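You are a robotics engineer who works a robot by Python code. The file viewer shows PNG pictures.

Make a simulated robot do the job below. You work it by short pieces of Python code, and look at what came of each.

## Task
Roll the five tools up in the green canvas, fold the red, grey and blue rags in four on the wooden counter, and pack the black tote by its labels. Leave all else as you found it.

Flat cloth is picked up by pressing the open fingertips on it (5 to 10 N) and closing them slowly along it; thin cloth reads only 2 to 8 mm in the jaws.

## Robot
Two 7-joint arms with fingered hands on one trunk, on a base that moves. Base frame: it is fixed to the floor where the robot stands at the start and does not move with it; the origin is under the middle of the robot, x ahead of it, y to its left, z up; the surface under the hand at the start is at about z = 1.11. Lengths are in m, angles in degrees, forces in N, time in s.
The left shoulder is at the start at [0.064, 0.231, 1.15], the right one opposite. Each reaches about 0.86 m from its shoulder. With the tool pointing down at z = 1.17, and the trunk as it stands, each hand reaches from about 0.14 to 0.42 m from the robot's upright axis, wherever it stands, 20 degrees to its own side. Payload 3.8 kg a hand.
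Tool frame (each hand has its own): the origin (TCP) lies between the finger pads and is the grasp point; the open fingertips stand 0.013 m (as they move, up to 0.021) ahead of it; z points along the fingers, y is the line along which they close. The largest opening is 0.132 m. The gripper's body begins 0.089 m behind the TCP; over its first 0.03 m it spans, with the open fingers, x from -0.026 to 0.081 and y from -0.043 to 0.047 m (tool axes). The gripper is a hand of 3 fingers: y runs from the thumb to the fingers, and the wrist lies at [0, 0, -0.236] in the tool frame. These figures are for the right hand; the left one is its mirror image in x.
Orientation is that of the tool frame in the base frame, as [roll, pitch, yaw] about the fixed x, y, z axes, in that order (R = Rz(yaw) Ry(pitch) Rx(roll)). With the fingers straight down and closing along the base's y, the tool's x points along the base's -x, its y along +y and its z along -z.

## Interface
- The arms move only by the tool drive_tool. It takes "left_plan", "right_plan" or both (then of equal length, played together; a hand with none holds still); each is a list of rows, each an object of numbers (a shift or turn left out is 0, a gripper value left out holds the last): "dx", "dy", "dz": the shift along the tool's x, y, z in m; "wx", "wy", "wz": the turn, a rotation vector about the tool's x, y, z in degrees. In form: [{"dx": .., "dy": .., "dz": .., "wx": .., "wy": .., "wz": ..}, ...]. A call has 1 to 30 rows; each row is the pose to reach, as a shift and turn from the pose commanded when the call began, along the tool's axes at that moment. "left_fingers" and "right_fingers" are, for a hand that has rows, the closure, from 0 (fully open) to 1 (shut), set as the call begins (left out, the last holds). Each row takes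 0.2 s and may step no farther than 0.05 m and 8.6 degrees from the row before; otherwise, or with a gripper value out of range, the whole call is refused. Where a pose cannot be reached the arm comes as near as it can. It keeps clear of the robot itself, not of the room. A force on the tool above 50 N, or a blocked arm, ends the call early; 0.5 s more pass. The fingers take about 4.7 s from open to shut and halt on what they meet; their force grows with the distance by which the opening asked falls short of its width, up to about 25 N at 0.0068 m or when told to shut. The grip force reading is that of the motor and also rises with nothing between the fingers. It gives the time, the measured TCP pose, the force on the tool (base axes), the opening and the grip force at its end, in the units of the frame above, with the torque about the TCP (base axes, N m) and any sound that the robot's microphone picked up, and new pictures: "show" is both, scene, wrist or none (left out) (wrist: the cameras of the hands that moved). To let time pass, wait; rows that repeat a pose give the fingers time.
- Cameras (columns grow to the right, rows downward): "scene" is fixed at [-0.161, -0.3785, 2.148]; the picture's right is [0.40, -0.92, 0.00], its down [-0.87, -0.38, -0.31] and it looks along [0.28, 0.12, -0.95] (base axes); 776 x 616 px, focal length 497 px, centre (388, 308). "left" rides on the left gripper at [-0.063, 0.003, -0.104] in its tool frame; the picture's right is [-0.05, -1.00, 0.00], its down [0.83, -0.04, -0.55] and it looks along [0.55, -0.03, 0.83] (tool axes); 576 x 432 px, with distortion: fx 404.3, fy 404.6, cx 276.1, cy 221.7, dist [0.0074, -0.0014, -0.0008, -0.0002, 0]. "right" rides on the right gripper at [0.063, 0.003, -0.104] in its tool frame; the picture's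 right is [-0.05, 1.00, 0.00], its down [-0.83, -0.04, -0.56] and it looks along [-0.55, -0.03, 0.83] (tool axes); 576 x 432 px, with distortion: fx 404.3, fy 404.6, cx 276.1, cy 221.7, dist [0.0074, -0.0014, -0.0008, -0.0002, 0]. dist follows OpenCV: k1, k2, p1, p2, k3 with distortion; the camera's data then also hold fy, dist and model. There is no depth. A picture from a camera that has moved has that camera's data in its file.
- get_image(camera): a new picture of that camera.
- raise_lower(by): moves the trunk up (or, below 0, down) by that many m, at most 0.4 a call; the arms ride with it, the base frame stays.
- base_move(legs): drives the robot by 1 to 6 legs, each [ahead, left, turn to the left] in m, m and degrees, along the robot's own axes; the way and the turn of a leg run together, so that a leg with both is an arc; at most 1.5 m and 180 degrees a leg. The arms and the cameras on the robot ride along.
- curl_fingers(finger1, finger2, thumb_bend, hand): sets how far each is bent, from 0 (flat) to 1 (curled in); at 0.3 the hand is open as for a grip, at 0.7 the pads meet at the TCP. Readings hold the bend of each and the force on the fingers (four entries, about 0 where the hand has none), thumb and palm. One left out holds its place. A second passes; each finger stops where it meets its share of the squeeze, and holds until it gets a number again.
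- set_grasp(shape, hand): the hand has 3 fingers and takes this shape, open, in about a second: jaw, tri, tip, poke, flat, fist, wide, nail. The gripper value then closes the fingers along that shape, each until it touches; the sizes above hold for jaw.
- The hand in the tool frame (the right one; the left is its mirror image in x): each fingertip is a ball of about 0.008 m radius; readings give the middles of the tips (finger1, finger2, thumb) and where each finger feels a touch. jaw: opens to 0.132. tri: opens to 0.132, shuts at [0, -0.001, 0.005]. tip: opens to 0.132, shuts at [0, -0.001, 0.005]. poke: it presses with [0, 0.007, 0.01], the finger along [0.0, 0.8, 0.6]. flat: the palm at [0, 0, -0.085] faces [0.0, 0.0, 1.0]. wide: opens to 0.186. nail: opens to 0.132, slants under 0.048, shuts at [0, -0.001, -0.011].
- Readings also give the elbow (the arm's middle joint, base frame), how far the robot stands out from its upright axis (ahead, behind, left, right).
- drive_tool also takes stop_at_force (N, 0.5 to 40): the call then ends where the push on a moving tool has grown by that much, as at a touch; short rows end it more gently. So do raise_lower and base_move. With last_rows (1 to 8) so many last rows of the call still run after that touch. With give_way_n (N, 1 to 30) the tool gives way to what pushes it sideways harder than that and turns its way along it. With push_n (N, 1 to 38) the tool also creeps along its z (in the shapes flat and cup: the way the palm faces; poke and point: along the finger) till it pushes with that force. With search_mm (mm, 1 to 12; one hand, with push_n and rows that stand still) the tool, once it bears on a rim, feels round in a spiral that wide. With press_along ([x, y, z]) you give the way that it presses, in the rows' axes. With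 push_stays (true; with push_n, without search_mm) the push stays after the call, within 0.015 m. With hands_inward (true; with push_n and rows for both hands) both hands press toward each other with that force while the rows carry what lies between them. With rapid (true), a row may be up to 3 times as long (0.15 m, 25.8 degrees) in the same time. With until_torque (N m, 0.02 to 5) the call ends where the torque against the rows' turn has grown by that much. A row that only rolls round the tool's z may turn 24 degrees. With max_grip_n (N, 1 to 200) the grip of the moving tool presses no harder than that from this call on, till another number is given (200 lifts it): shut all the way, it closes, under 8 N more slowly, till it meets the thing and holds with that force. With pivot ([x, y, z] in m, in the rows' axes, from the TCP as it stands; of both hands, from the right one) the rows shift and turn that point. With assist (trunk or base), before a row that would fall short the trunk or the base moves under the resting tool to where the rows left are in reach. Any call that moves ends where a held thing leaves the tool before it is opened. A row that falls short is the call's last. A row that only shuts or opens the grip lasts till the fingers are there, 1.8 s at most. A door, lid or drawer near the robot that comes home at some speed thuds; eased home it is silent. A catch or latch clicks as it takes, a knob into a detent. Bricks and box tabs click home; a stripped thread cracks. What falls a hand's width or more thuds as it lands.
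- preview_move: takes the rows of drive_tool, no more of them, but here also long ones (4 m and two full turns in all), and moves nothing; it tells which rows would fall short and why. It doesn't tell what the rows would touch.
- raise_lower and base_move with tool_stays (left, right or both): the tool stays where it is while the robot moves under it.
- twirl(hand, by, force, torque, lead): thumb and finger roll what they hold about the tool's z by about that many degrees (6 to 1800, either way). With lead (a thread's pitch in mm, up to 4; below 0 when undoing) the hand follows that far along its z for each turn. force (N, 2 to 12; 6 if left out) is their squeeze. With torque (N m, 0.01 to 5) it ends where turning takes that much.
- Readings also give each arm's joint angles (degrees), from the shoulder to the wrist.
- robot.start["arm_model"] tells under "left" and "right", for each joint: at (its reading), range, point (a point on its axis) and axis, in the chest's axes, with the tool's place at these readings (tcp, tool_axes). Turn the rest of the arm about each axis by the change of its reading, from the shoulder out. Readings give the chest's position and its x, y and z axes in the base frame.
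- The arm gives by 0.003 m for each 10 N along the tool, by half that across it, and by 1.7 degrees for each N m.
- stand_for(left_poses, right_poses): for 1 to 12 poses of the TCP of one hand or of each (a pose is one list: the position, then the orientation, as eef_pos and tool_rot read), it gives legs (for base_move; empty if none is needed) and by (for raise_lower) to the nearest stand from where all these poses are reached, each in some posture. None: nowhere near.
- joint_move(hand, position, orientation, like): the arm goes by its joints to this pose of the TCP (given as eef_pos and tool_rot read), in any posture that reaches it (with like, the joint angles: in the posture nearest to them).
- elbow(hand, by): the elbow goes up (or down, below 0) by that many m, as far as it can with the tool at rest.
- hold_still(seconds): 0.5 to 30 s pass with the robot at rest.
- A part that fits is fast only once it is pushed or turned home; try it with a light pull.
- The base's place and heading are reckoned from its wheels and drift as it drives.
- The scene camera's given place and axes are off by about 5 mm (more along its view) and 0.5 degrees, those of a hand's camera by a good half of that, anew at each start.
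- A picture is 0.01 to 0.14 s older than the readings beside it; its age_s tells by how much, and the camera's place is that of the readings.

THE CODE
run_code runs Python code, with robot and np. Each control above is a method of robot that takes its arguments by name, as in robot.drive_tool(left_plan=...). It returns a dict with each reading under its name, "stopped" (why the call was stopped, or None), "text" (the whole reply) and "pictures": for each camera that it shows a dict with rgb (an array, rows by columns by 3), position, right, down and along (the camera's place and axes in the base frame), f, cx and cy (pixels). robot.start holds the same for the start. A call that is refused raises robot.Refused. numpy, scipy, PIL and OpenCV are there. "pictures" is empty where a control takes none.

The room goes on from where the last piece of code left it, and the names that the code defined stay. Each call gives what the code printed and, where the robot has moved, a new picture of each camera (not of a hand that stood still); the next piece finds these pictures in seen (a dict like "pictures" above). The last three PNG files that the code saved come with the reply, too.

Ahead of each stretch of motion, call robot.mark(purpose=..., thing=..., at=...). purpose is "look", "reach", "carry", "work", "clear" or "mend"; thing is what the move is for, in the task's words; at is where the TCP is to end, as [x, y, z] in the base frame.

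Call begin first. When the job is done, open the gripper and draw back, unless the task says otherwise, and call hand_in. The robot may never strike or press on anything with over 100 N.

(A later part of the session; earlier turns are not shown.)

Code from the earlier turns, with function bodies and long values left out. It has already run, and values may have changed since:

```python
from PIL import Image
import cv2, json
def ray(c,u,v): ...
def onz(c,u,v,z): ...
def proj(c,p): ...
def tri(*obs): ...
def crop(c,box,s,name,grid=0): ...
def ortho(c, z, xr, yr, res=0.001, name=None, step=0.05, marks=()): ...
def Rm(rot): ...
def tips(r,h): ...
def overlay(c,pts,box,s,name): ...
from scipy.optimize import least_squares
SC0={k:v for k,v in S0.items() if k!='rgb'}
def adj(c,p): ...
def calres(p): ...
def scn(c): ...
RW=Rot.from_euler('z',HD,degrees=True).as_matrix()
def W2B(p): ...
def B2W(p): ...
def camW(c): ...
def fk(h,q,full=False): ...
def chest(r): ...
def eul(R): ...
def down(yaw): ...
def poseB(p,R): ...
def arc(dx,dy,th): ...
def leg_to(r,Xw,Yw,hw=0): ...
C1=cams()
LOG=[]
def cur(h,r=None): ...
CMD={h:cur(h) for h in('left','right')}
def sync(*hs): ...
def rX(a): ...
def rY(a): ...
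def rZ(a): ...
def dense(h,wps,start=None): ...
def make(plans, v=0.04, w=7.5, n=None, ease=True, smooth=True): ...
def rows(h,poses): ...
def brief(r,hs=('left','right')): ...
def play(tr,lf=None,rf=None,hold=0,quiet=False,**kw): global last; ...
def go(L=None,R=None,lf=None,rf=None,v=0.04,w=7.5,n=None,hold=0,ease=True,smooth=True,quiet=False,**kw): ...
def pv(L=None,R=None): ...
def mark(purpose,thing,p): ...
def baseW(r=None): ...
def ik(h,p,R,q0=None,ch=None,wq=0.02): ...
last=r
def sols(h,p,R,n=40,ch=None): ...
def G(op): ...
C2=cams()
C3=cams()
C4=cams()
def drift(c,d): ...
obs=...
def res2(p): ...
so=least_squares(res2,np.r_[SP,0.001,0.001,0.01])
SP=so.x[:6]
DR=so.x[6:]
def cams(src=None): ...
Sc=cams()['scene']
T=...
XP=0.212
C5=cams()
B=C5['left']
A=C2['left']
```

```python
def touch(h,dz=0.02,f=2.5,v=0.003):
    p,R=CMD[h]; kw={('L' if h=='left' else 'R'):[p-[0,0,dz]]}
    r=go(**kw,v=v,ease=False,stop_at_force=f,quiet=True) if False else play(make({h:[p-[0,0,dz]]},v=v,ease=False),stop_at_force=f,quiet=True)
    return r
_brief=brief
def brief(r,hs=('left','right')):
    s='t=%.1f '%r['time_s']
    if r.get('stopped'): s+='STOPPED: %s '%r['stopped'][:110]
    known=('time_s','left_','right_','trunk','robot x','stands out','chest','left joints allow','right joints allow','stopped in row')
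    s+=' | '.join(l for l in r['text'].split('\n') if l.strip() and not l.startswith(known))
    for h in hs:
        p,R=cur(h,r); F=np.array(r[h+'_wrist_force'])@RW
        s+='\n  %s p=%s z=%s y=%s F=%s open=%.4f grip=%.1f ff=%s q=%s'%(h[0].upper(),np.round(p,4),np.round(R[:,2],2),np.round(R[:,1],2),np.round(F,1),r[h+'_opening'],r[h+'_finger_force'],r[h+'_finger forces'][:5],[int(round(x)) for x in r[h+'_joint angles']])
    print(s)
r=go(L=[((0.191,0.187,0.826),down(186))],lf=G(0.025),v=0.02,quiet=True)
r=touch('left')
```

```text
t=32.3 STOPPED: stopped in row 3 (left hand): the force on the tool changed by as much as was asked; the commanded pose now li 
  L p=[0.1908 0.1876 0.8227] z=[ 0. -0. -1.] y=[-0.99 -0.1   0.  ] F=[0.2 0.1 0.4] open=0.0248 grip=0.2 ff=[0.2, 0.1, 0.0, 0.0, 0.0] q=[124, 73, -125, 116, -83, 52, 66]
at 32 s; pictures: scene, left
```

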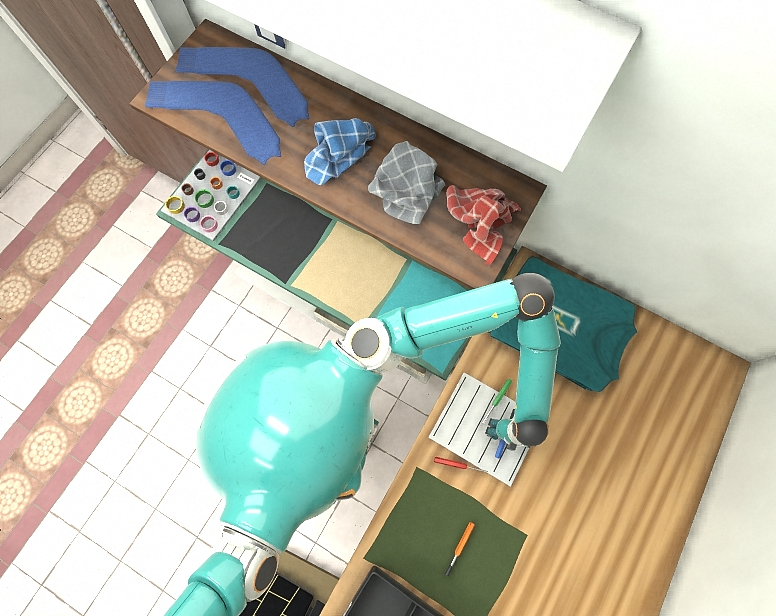

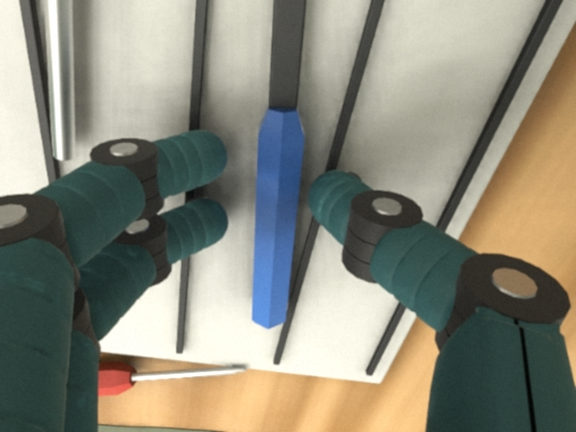

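```python
r=go(L=[(0.1865,0.187,0.8225),(0.1865,0.187,0.8202)],lf=1.0,n=3,ease=False,hold=6,max_grip_n=10)
```

```text
t=34.1 
  L p=[0.187  0.187  0.8217] z=[ 0. -0. -1.] y=[-0.99 -0.1  -0.  ] F=[-0.   0.2  4.1] open=0.0118 grip=10.3 ff=[3.6, 4.4, 0.0, 0.1, 11.6] q=[124, 73, -125, 117, -84, 52, 67]
at 34 s; pictures: scene, left
```

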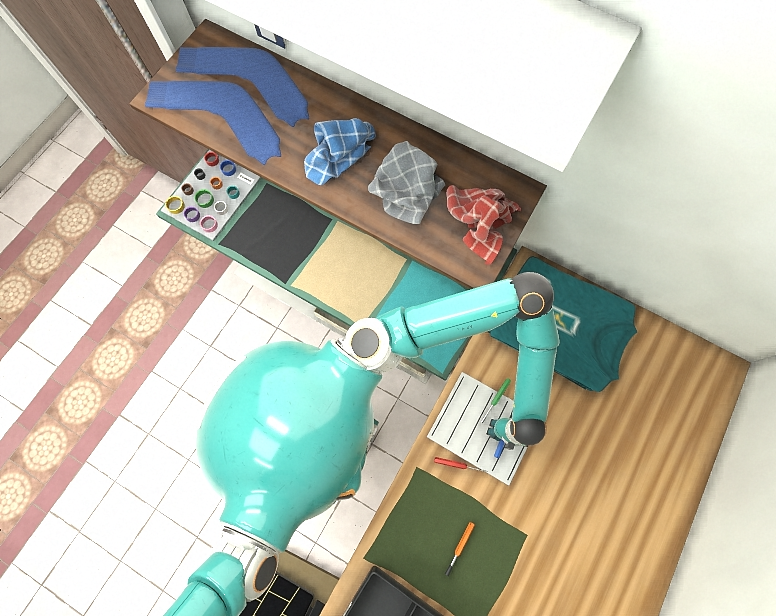

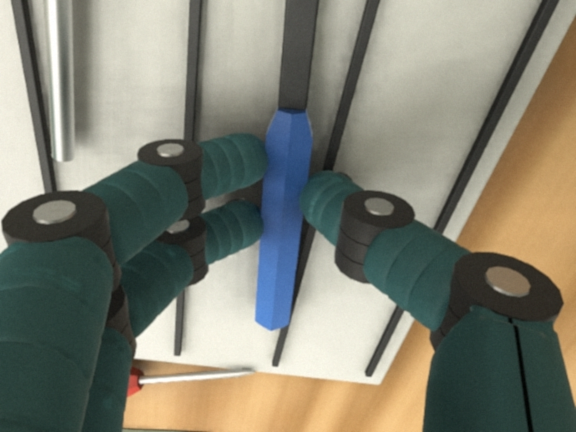

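```python
mark('carry','blue tool',[0.226,-0.13,0.829])
p,R=cur('left')
r=go(L=[p+[0,0,0.015],((0.2,0.1,0.875),down(184)),((0.224,-0.10,0.875),down(180)),((0.226,-0.13,0.85),down(180))],v=0.035)
```

```text
t=37.0 
  L p=[ 0.2259 -0.1302  0.8503] z=[-0.  0. -1.] y=[-1.  0.  0.] F=[0.1 0.1 0.1] open=0.0115 grip=10.4 ff=[3.5, 3.8, 0.0, 0.1, 7.4] q=[127, 24, -108, 82, -66, 62, 75]
at 37 s; pictures: scene, left
```

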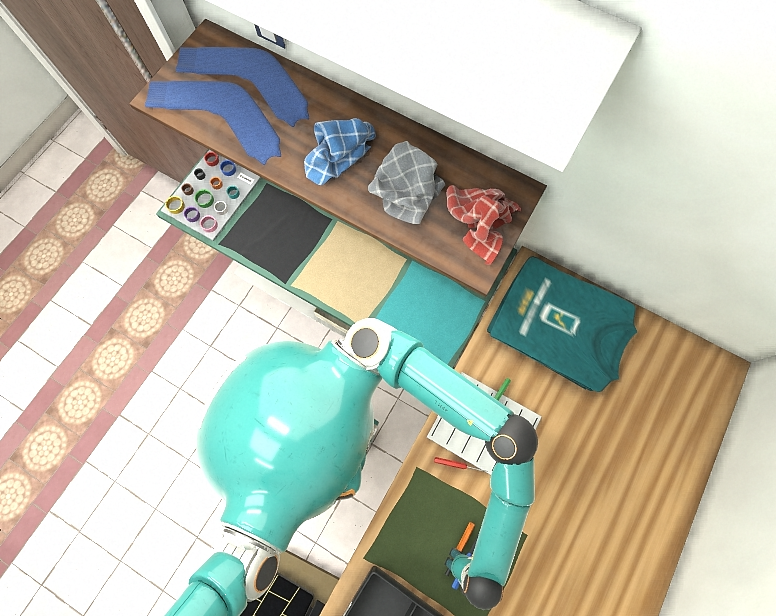

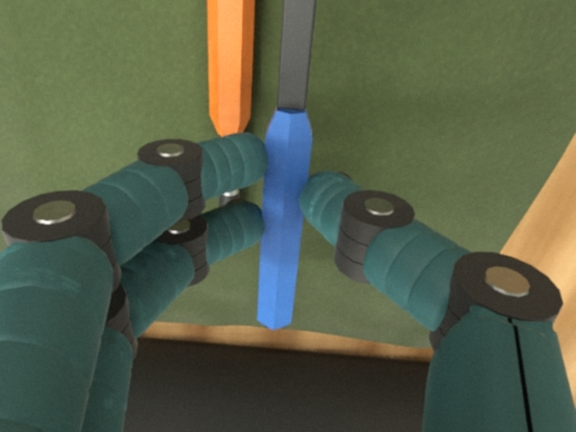

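```python
B=cams()['left']
print('orange',onz(B,231,5,0.809),onz(B,230,115,0.809))
print('blue',onz(B,290,125,0.8503-0.009),onz(B,275,318,0.8503-0.009))
print('canvas edge',onz(B,200,325,0.802),onz(B,400,347,0.802),onz(B,575,137,0.802),onz(B,503,250,0.802))
```

```text
orange [ 0.2098 -0.0821  0.809 ] [ 0.2089 -0.1178  0.809 ]
blue [ 0.2295 -0.1087  0.8413] [ 0.2288 -0.1887  0.8413]
canvas edge [ 0.1901 -0.2383  0.802 ] [ 0.303 -0.251  0.802] [ 0.3447 -0.1228  0.802 ] [ 0.3366 -0.1796  0.802 ]
at 37 s; pictures: none, as the robot has not moved
```

```python
r=go(L=[(0.2225,-0.128,0.8295)],v=0.012,quiet=True)
mark('clear','blue tool',[0.2225,-0.128,0.86])
r=go(L=[None],lf=G(0.026),n=1,quiet=True)
mark('reach','red tool',[0.106,0.061,0.813])
r=go(L=[((0.2225,-0.126,0.862),down(180)),((0.16,-0.02,0.885),down(145)),((0.106,0.061,0.865),down(106))],lf=G(0.026))
```

```text
t=42.0 
  L p=[0.1061 0.0613 0.8649] z=[-0. -0. -1.] y=[-0.28  0.96 -0.  ] F=[0.1 0.  0.2] open=0.0267 grip=0.1 ff=[0.0, 0.1, 0.0, 0.0, 0.1] q=[128, 60, -112, 132, -87, 59, 18]
at 42 s; pictures: scene, left
```

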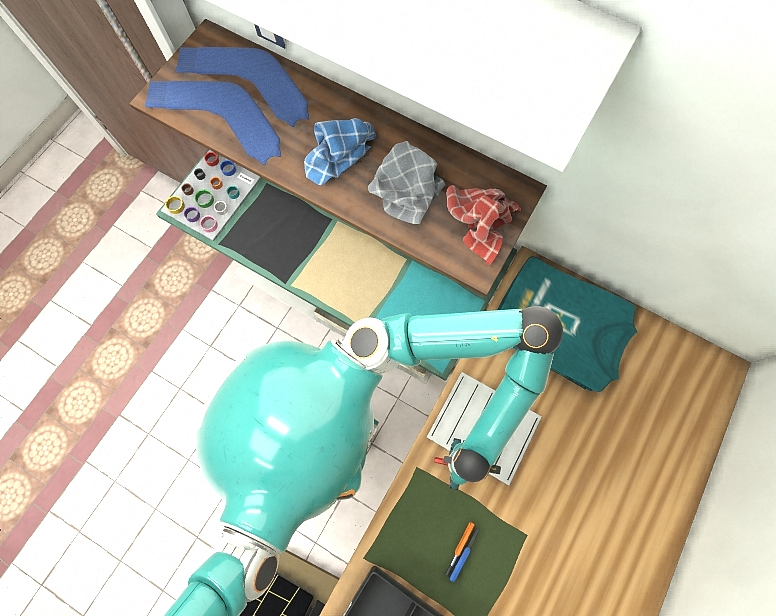

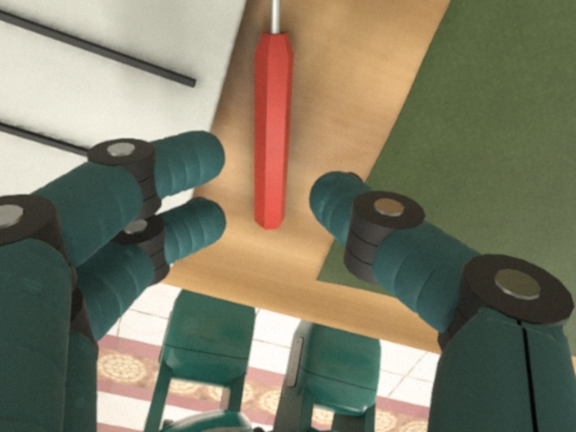

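```python
B=cams()['left']
a,b=onz(B,269,218,0.807),onz(B,273.5,48,0.807); print(a,b,np.degrees(np.arctan2(*(b-a)[[1,0]])))
print('board',onz(B,245,0,0.806),onz(B,210,130,0.806))
```

```text
[0.0646 0.0508 0.807 ] [0.1373 0.0731 0.807 ] 17.036239563129186
board [0.1488 0.0876 0.806 ] [0.0979 0.088  0.806 ]
at 42 s; pictures: none, as the robot has not moved
```

```python
mark('reach','red tool',[0.094,0.058,0.813])
r=go(L=[((0.0945,0.058,0.84),down(107)),((0.0945,0.058,0.822),down(107))],lf=G(0.022),v=0.02,quiet=True)
r=touch('left')
if cur('left')[0][2]<0.8155:
    r=go(L=[None],lf=1.0,n=1,hold=3,max_grip_n=10)
    if r['left_finger_force']>4 and r['left_opening']>0.009:
        mark('carry','red tool',[0.193,-0.155,0.829])
        p,R=cur('left')
        r=go(L=[p+[0,0,0.015],((0.13,-0.02,0.875),down(140)),((0.19,-0.14,0.87),down(178)),((0.193,-0.155,0.85),down(180))],v=0.035)
```

```text
t=44.5 STOPPED: stopped in row 4 (left hand): the force on the tool changed by as much as was asked; the commanded pose now li 
  L p=[0.0943 0.0577 0.8171] z=[-0.  0. -1.] y=[-0.29  0.96  0.  ] F=[ 0.3 -0.3  0.5] open=0.0215 grip=0.1 ff=[0.4, 0.0, 0.0, 0.0, 0.0] q=[122, 56, -114, 132, -96, 55, 26]
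at 44 s; pictures: scene, left
```

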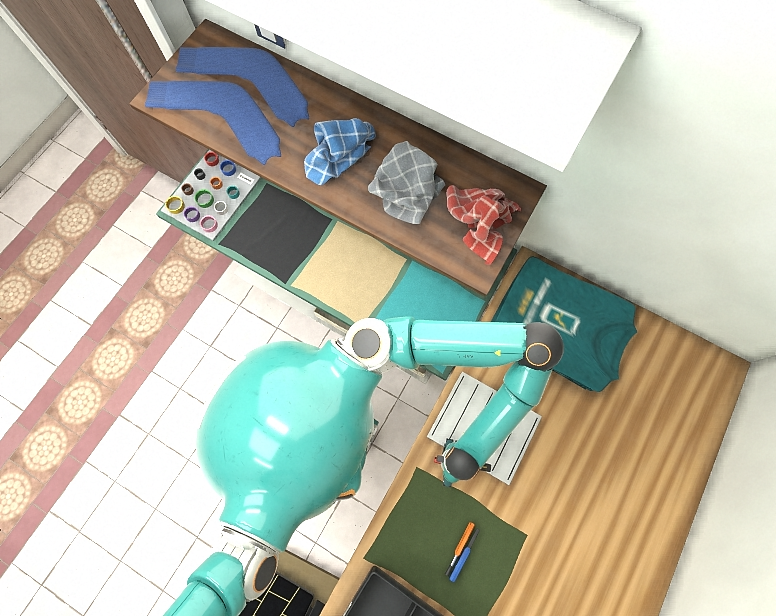

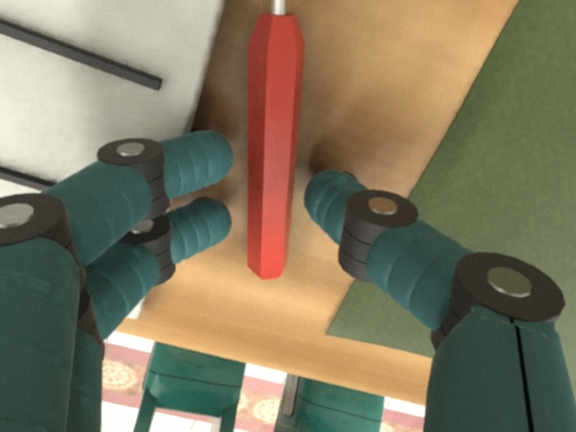

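```python
r=go(L=[(0.0945,0.0525,0.8168),(0.0945,0.052,0.8135)],n=3,ease=False,hold=1,quiet=True)
r=go(L=[None],lf=1.0,n=1,hold=3,max_grip_n=10)
if r['left_finger_force']>4 and r['left_opening']>0.009:
    mark('carry','red tool',[0.193,-0.155,0.829])
    p,R=cur('left')
    r=go(L=[p+[0,0,0.015],((0.13,-0.02,0.875),down(140)),((0.19,-0.14,0.87),down(178)),((0.193,-0.155,0.85),down(180))],v=0.035)
```

```text
t=47.1 
  L p=[0.0948 0.053  0.8136] z=[-0.  0. -1.] y=[-0.29  0.96  0.  ] F=[0.2 0.  0.3] open=0.0103 grip=9.9 ff=[4.2, 4.6, 0.0, 0.1, 8.8] q=[121, 54, -114, 131, -97, 55, 27]
t=49.9 
  L p=[ 0.193  -0.1552  0.8499] z=[-0.   -0.01 -1.  ] y=[-1. -0.  0.] F=[0. 0. 0.] open=0.0103 grip=9.9 ff=[4.2, 4.4, 0.0, 0.0, 8.8] q=[126, 21, -105, 85, -69, 62, 82]
at 50 s; pictures: scene, left
```

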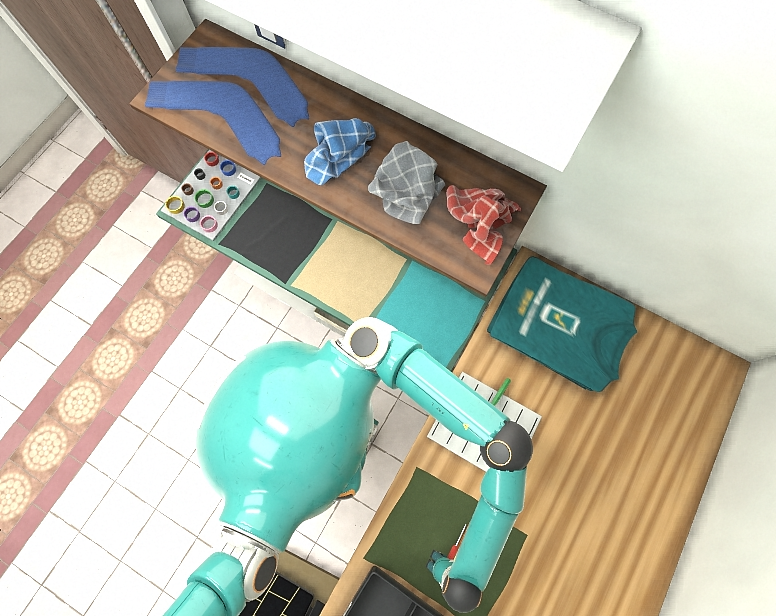

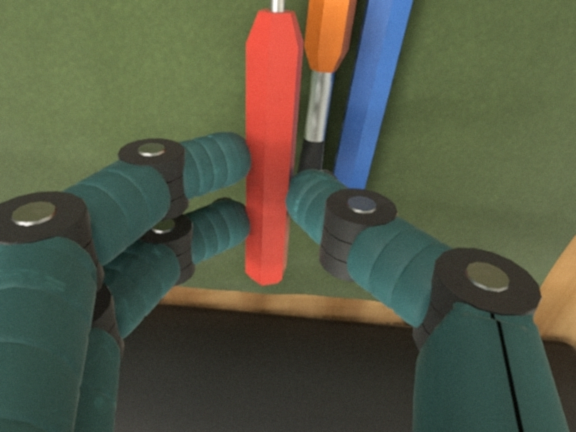

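```python
B=cams()['left']
print('orange',onz(B,331,5,0.809),onz(B,314,160,0.809),'blue',onz(B,389,5,0.809),onz(B,352,175,0.809))
print('red',onz(B,275,30,0.8499-0.006),onz(B,266,272,0.8499-0.006))
r=go(L=[(0.1945,-0.155,0.8275)],v=0.012,quiet=True)
mark('clear','red tool',[0.1945,-0.155,0.86])
r=go(L=[None],lf=G(0.024),n=1,quiet=True)
Sc=cams()['scene']; a,b=onz(Sc,508,380,0.813),onz(Sc,492.5,405.5,0.813); print(a,b)
mark('reach','green tool',[0.134,0.272,0.82])
r=go(L=[((0.1945,-0.153,0.86),down(180)),((0.16,0.06,0.89),down(178)),((0.134,0.275,0.865),down(176))],lf=G(0.026))
```

```text
orange [ 0.2081 -0.1059  0.809 ] [ 0.2083 -0.1595  0.809 ] blue [ 0.2264 -0.105   0.809 ] [ 0.2242 -0.1652  0.809 ]
red [ 0.1906 -0.1086  0.8439] [ 0.1914 -0.1876  0.8439]
[0.1373 0.3253 0.813 ] [0.131  0.2436 0.813 ]
t=55.4 
  L p=[0.1343 0.2762 0.8646] z=[-0. -0. -1.] y=[-1.    0.07  0.  ] F=[0.1 0.2 0.1] open=0.0243 grip=0.0 ff=[0.0, 0.0, 0.0, 0.1, 0.1] q=[127, 97, -123, 126, -86, 62, 45]
at 55 s; pictures: scene, left
```

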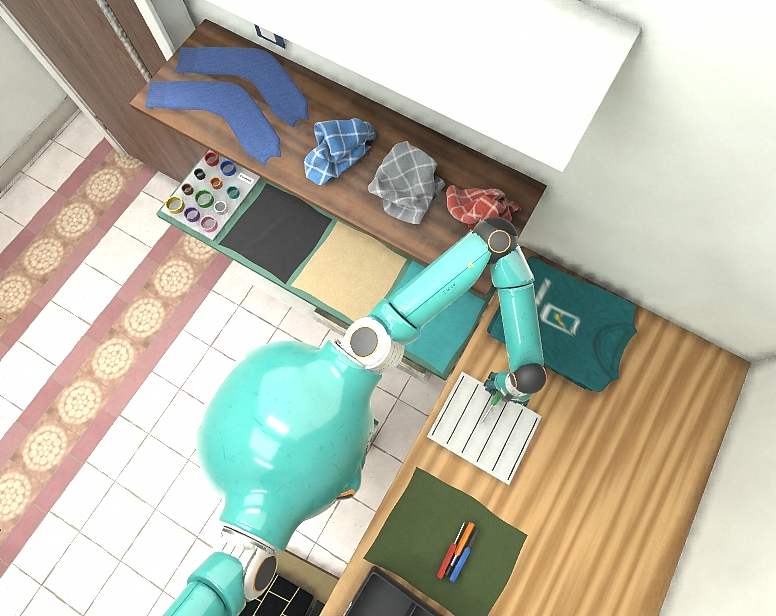

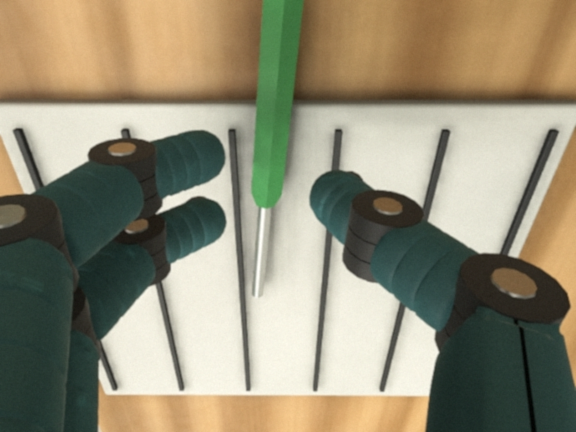

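```python
B=cams()['left']
a,b=onz(B,267.5,190,0.813),onz(B,283,2,0.813); print(a,b,np.degrees(np.arctan2(*(b-a)[[1,0]])),'tip',onz(B,257,296,0.813))
print('board',onz(B,100,102,0.806),onz(B,500,103,0.806),'rib',onz(B,232,130,0.809),onz(B,339,130,0.809))
print('elbow',B2W(last['left_elbow']))
Sc=cams()['scene']
print('shelf',onz(Sc,546,185.5,1.115),onz(Sc,488,294,1.115),onz(Sc,130,104,1.115),'upper',onz(Sc,563,171,1.565),onz(Sc,640,28,1.565))
print('red rag',onz(Sc,484,262,1.13),onz(Sc,500,240,1.15))
for nm,R in [('vert',down(183)),('lean+X10',rY(10)@down(183)),('lean+X15',rY(15)@down(183)),('lean+Y15',rX(-15)@down(183))]:
    q,e,pts=ik('left',(0.021,0.19,0.816),R); print(nm,R[:,2].round(2),np.round(q),round(e,1),pts[3].round(2))
print(onz(Sc,456,386,0.81),onz(Sc,443,414.5,0.81))
crop(Sc,(410,360,560,490),7,'a.png',10)
```

```text
[0.1307 0.2518 0.813 ] [0.1379 0.3246 0.813 ] 84.4100173422612 tip [0.1235 0.1878 0.813 ]
board [0.064  0.2894 0.806 ] [0.2256 0.2867 0.806 ] rib [0.1167 0.2781 0.809 ] [0.1609 0.2775 0.809 ]
elbow [-0.0622  0.4557  1.2371]
shelf [-0.0256  0.7064  1.115 ] [-0.024   0.3947  1.115 ] [-1.0179  0.3986  1.115 ] upper [-0.0228  0.4176  1.565 ] [-0.0223  0.7009  1.565 ]
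red rag [-0.0652  0.4512  1.13  ] [-0.0576  0.5062  1.15  ]
vert [ 0.  0. -1.] [ 134.   76. -145.  142. -100.   44.   84.] 22.1 [0.02 0.39 1.27]
lean+X10 [-0.17  0.   -0.98] [ 121.   83. -127.  142.  -94.   56.   79.] 0.0 [0.01 0.42 1.23]
lean+X15 [-0.26  0.   -0.97] [ 119.   81. -125.  138.  -86.   58.   73.] 0.0 [0.01 0.42 1.23]
lean+Y15 [ 0.   -0.26 -0.97] [ 130.   97. -145.  142.  -96.   38.   61.] 12.1 [-0.07  0.46  1.23]
[0.0233 0.2419 0.81  ] [0.0282 0.158  0.81  ]
at 55 s; pictures: a.png
```

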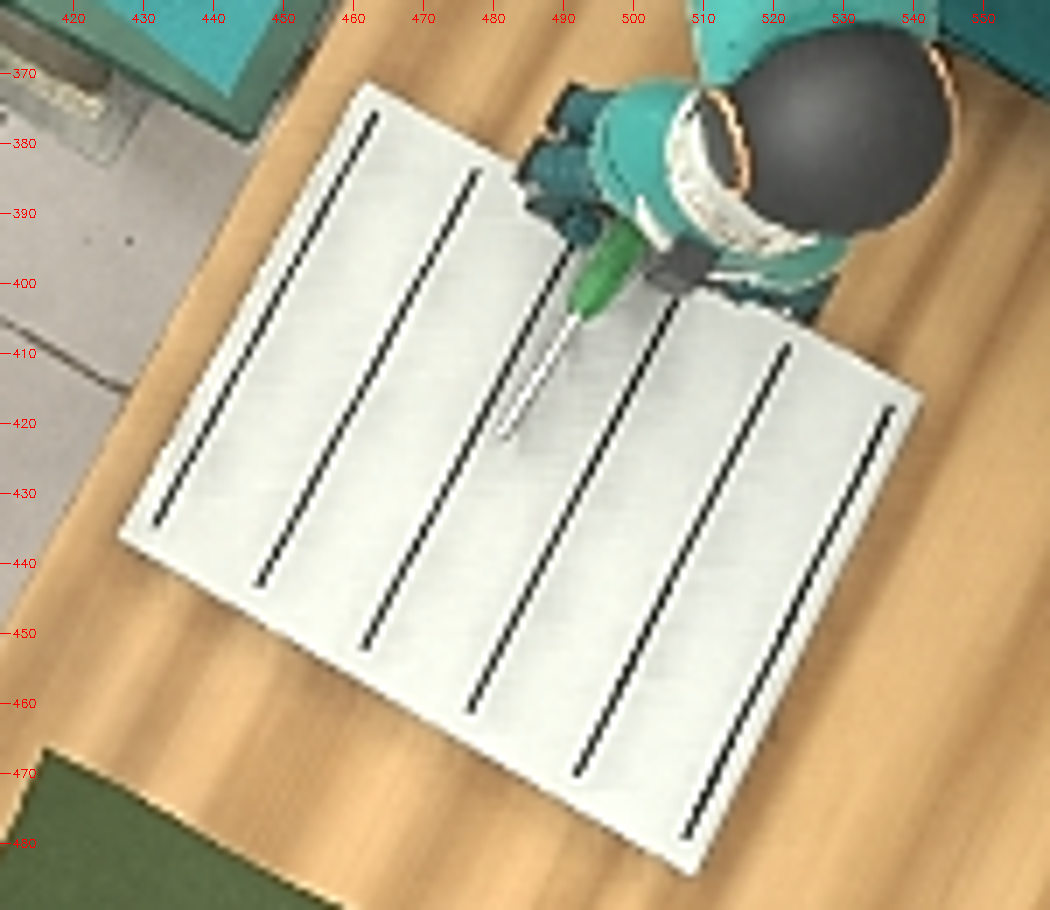

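```python
for r_ in LOG:
    ex=[l for l in r_['text'].split('\n') if l.strip() and not l.startswith(('time_s','left_','right_','trunk','robot x','stands out','chest','left joints','stopped in'))]
    if ex: print(r_['time_s'],ex)
ims=[C['scene']['rgb'][330:500,330:530] for C in (C2,C3,C4,C5,cams())]
ims=[cv2.resize(i,None,fx=2.6,fy=2.6,interpolation=cv2.INTER_CUBIC) for i in ims]; ims.append(np.zeros_like(ims[0]))
Image.fromarray(np.vstack([np.hstack(ims[:3]),np.hstack(ims[3:])])).save('a.png')
Sc=cams()['scene']; crop(Sc,(180,230,520,616),3.3,'b.png',20)
g=robot.get_image(camera='right'); Image.fromarray(g['pictures']['right']['rgb']).resize((1152,864),Image.BICUBIC).save('c.png')
```

```text
at 55 s; pictures: a.png, b.png, c.png
```

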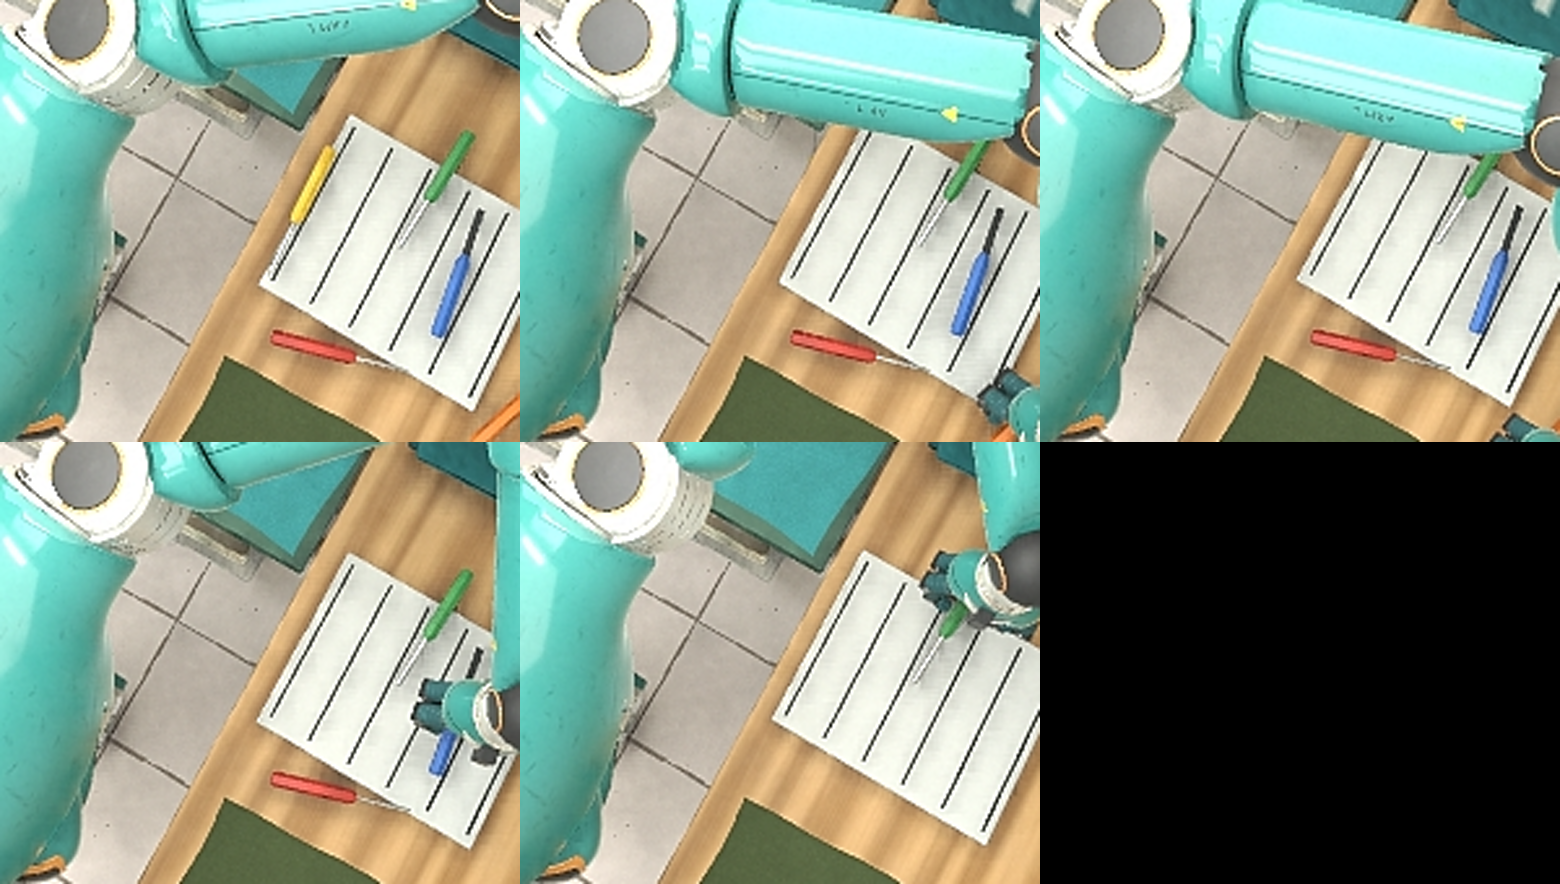

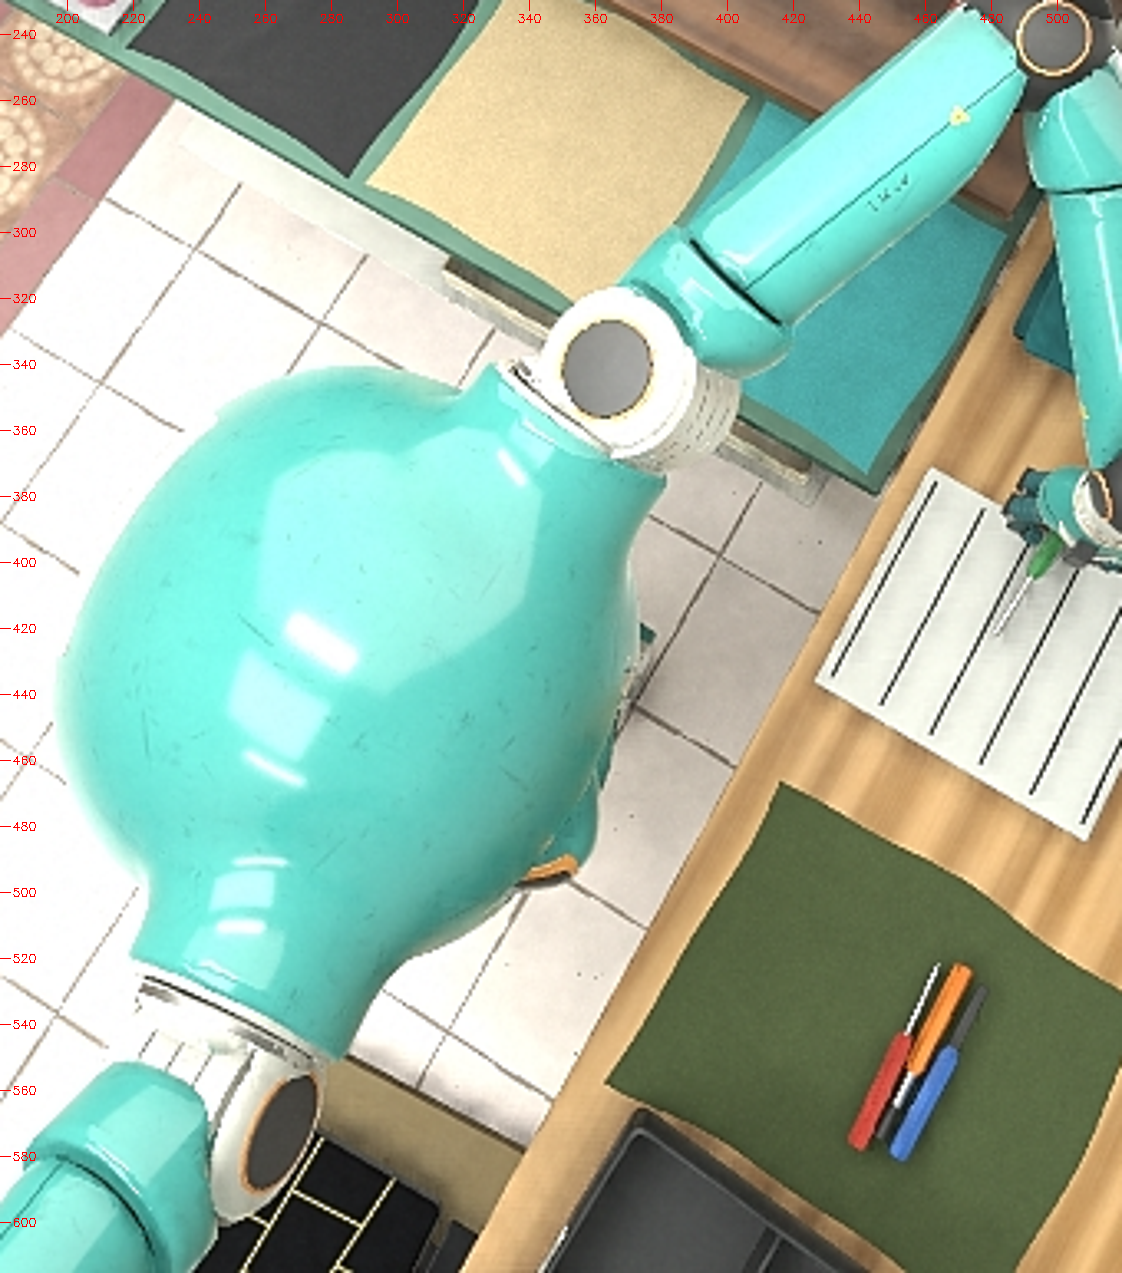

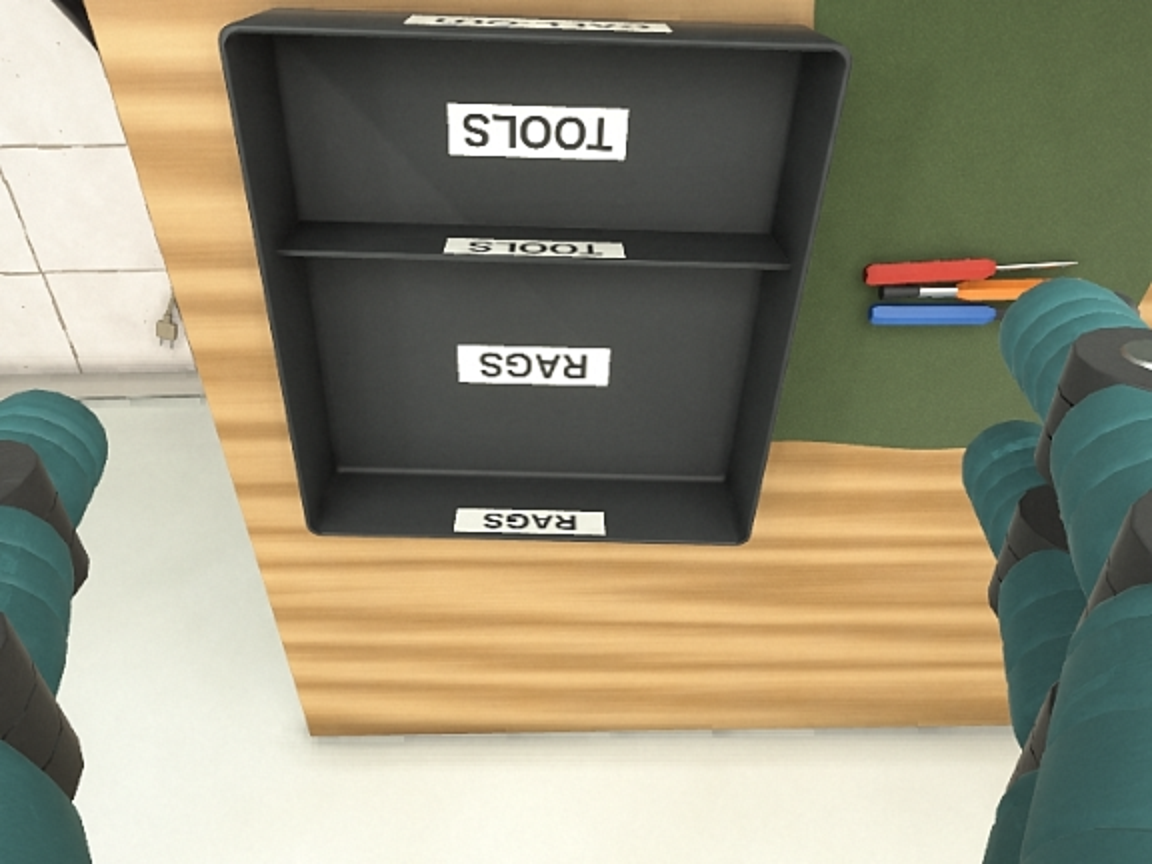

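```python
mark('reach','green tool',[0.135,0.296,0.8195])
r=go(L=[((0.135,0.294,0.84),down(174.5)),((0.135,0.296,0.8195),down(174.5))],v=0.012,quiet=True)
print(B2W(last['left_elbow']))
r=go(L=[None],lf=1.0,n=1,hold=3,max_grip_n=10)
if r['left_finger_force']>4 and r['left_opening']>0.009:
    mark('carry','green tool',[0.217,-0.075,0.83])
    p,R=cur('left')
    r=go(L=[p+[0,0,0.018],((0.17,0.15,0.88),down(177)),((0.212,-0.05,0.88),down(180)),((0.216,-0.076,0.855),down(180))],v=0.04)
```

```text
[-0.0565  0.4586  1.2211]
t=59.0 
  L p=[0.1349 0.2968 0.8204] z=[-0. -0. -1.] y=[-1.    0.09  0.  ] F=[-1.3 -0.2  3.9] open=0.0100 grip=10.2 ff=[5.7, 8.1, 0.1, 0.0, 10.0] q=[117, 96, -121, 123, -90, 57, 41]
t=62.1 
  L p=[ 0.2158 -0.0756  0.8548] z=[-0. -0. -1.] y=[-1.  0.  0.] F=[ 0.  -0.1  0.1] open=0.0100 grip=10.0 ff=[5.6, 4.1, 0.0, 0.0, 9.8] q=[123, 34, -105, 94, -74, 63, 78]
at 62 s; pictures: scene, left
```

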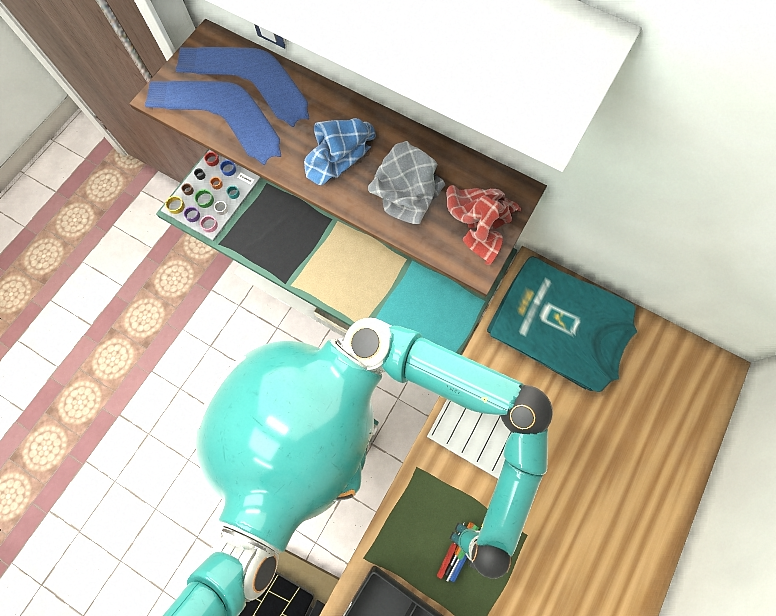

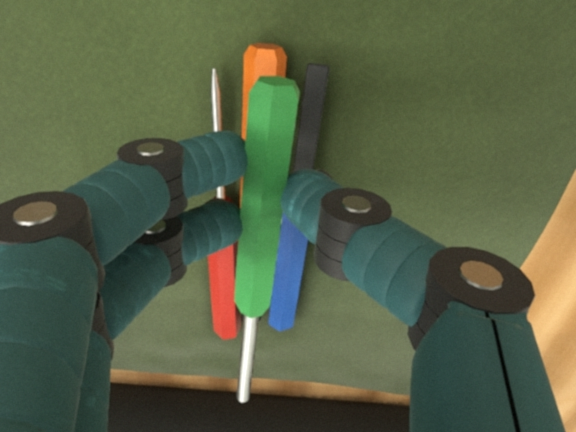

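```python
B=cams()['left']
print('orange',onz(B,265,52,0.809),'blue',onz(B,317,66,0.809),onz(B,282,322,0.809),'red',onz(B,215,69,0.809),onz(B,225,330,0.809))
print('green',onz(B,274,88,0.8548-0.007),onz(B,253,305,0.8548-0.007),onz(B,243,400,0.8548-0.007))
```

```text
orange [ 0.2109 -0.0422  0.809 ] blue [ 0.2294 -0.046   0.809 ] [ 0.2242 -0.1776  0.809 ] red [ 0.1933 -0.0487  0.809 ] [ 0.1936 -0.1853  0.809 ]
green [ 0.2142 -0.0435  0.8478] [ 0.2098 -0.1259  0.8478] [ 0.206  -0.1885  0.8478]
at 62 s; pictures: none, as the robot has not moved
```

```python
r=go(L=[((0.2225,-0.076,0.8305),down(182))],v=0.01,quiet=True)
mark('clear','green tool',[0.2225,-0.076,0.87])
r=go(L=[None],lf=G(0.026),n=1,quiet=True)
r=go(L=[((0.2225,-0.074,0.865),down(182))],v=0.02,quiet=True)
def look(pos,target,up):  # left tool pose so that its camera is at pos and looks at target
    pass
print(cams()['left']['position'])
for p,R in [((0.02,0.2,0.95),down(180)),((0.0,0.25,0.93),rY(15)@down(180)),((0.03,0.15,0.92),rY(10)@down(90))]:
    q,e,pts=ik('left',p,R); print(np.round(q),round(e,1),pts[3].round(2))
```

```text
[ 0.2134 -0.0123  0.9588]
[ 165.   95. -145.  142.  -68.   70.   60.] 27.8 [-0.09  0.44  1.29]
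[ 152.  107. -137.  142.  -72.   82.   54.] 0.2 [-0.12  0.47  1.24]
[ 159.   72. -145.  142.  -64.   51.  -23.] 1.1 [-0.01  0.36  1.35]
at 65 s; pictures: scene, left
```

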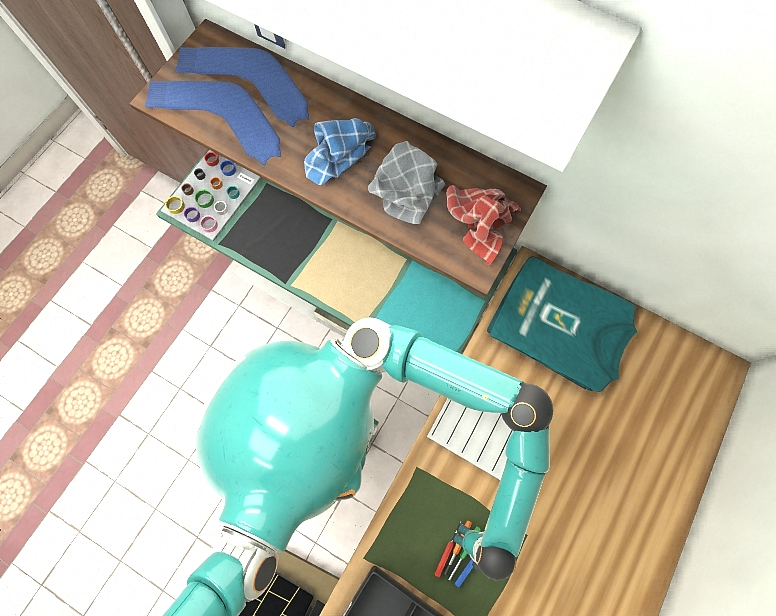

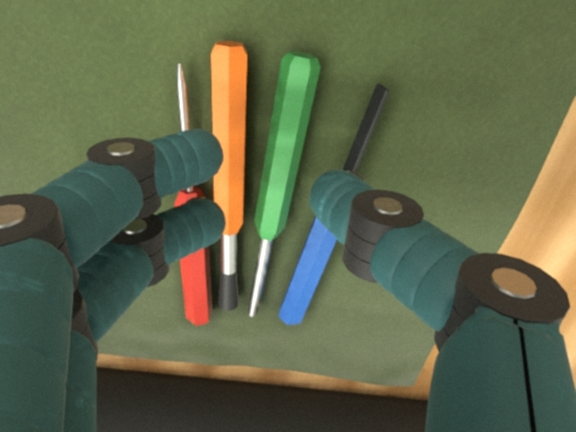

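```python
mark('mend','yellow tool',[-0.06,0.13,0.95])
r=go(L=[((0.18,0.02,0.92),down(140)),((0.13,0.13,0.95),down(95))],lf=G(0.10))
r=robot.base_move(legs=[[-0.19,0,0]]); last=r; sync(); brief(r); print(baseW())
```

```text
t=68.4 
  L p=[0.1302 0.1303 0.95  ] z=[-0.  0. -1.] y=[-0.09  1.    0.  ] F=[0.1 0.  0.2] open=0.0993 grip=0.1 ff=[0.0, 0.0, 0.0, 0.0, 0.0] q=[126, 79, -98, 130, -75, 75, -12]
t=70.5 
  L p=[-0.0547  0.1285  0.9498] z=[-0.  0. -1.] y=[-0.09  1.    0.  ] F=[0.1 0.1 0.3] open=0.0993 grip=0.0 ff=[0.0, 0.1, 0.0, 0.0, 0.0] q=[126, 79, -98, 130, -75, 75, -12]
  R p=[-0.1441 -0.4006  1.2319] z=[-0.  0. -1.] y=[0.01 1.   0.  ] F=[ 0.4  0.4 -0.3] open=0.1320 grip=0.1 ff=[0.0, 0.0, 0.0, 0.0, 0.0] q=[43, 138, 11, 104, -35, 107, 121]
(array([-0.4331, -0.0648]), np.float64(-0.4307245928003738))
at 71 s; pictures: scene, right, left
```

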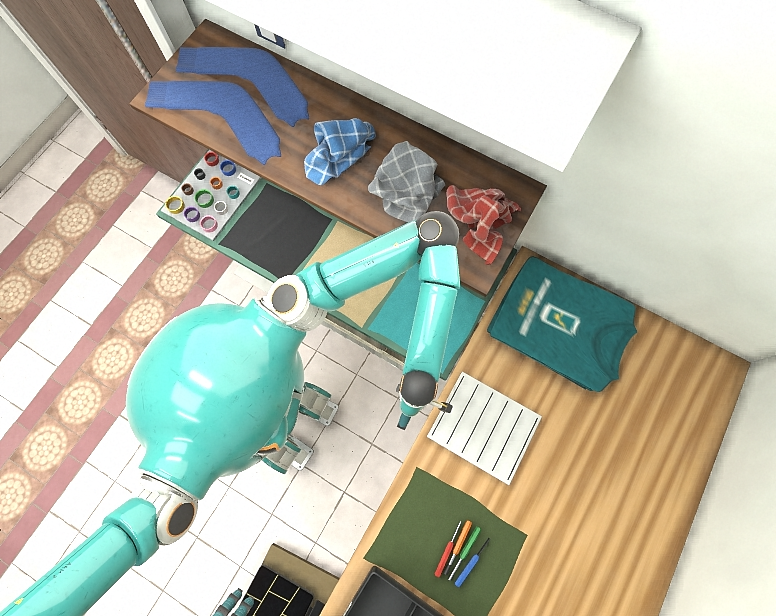

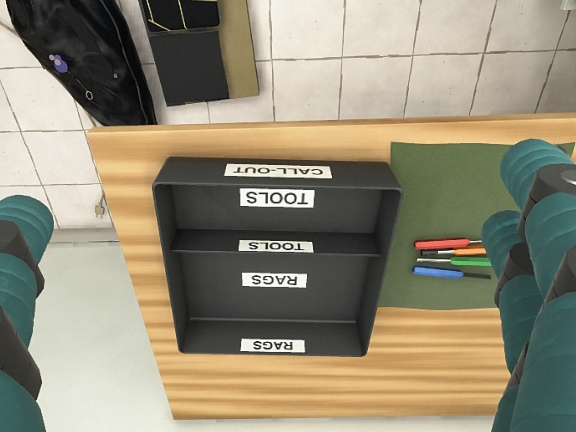

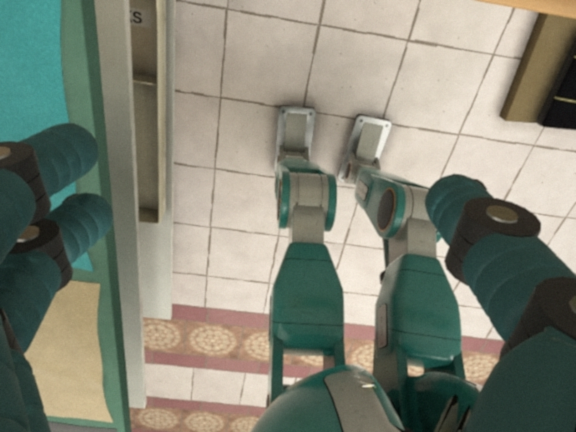

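```python
C6=cams()
crop(C6['left'],(0,0,576,432),2.4,'a.png',20)
crop(C6['right'],(200,0,576,160),4,'b.png',20)
crop(C6['scene'],(200,260,480,520),5,'c.png',20)
for k,c in C6.items():
    hsv=cv2.cvtColor(c['rgb'],cv2.COLOR_RGB2HSV); m=((hsv[...,0]>20)&(hsv[...,0]<32)&(hsv[...,1]>150)&(hsv[...,2]>70)).astype(np.uint8)
    n,lab,stt,cen=cv2.connectedComponentsWithStats(m); print(k,[(np.round(cen[i]).tolist(),int(stt[i,4])) for i in range(1,n) if stt[i,4]>2])
for uv in [(576,0),(576,110),(400,0),(400,115),(530,0),(530,115)]: print('R',uv,onz(C6['right'],*uv,0))
for uv in [(175,0),(175,300),(290,0),(290,110)]: print('L',uv,onz(C6['left'],*uv,0))
```

```text
scene [([171.0, 201.0], 42), ([178.0, 210.0], 33)]
right []
left []
R (576, 0) [-0.0318  0.4656  0.    ]
R (576, 110) [0.2993 0.5778 0.    ]
R (400, 0) [-0.0669 -0.0434  0.    ]
R (400, 115) [ 0.2764 -0.0074  0.    ]
R (530, 0) [-0.0411  0.3328  0.    ]
R (530, 115) [0.3062 0.4295 0.    ]
L (175, 0) [-0.1152  0.3538  0.    ]
L (175, 300) [-1.0707  0.3549  0.    ]
L (290, 0) [-0.0789  0.093   0.    ]
L (290, 110) [-0.3306  0.0534  0.    ]
at 71 s; pictures: a.png, b.png, c.png
```

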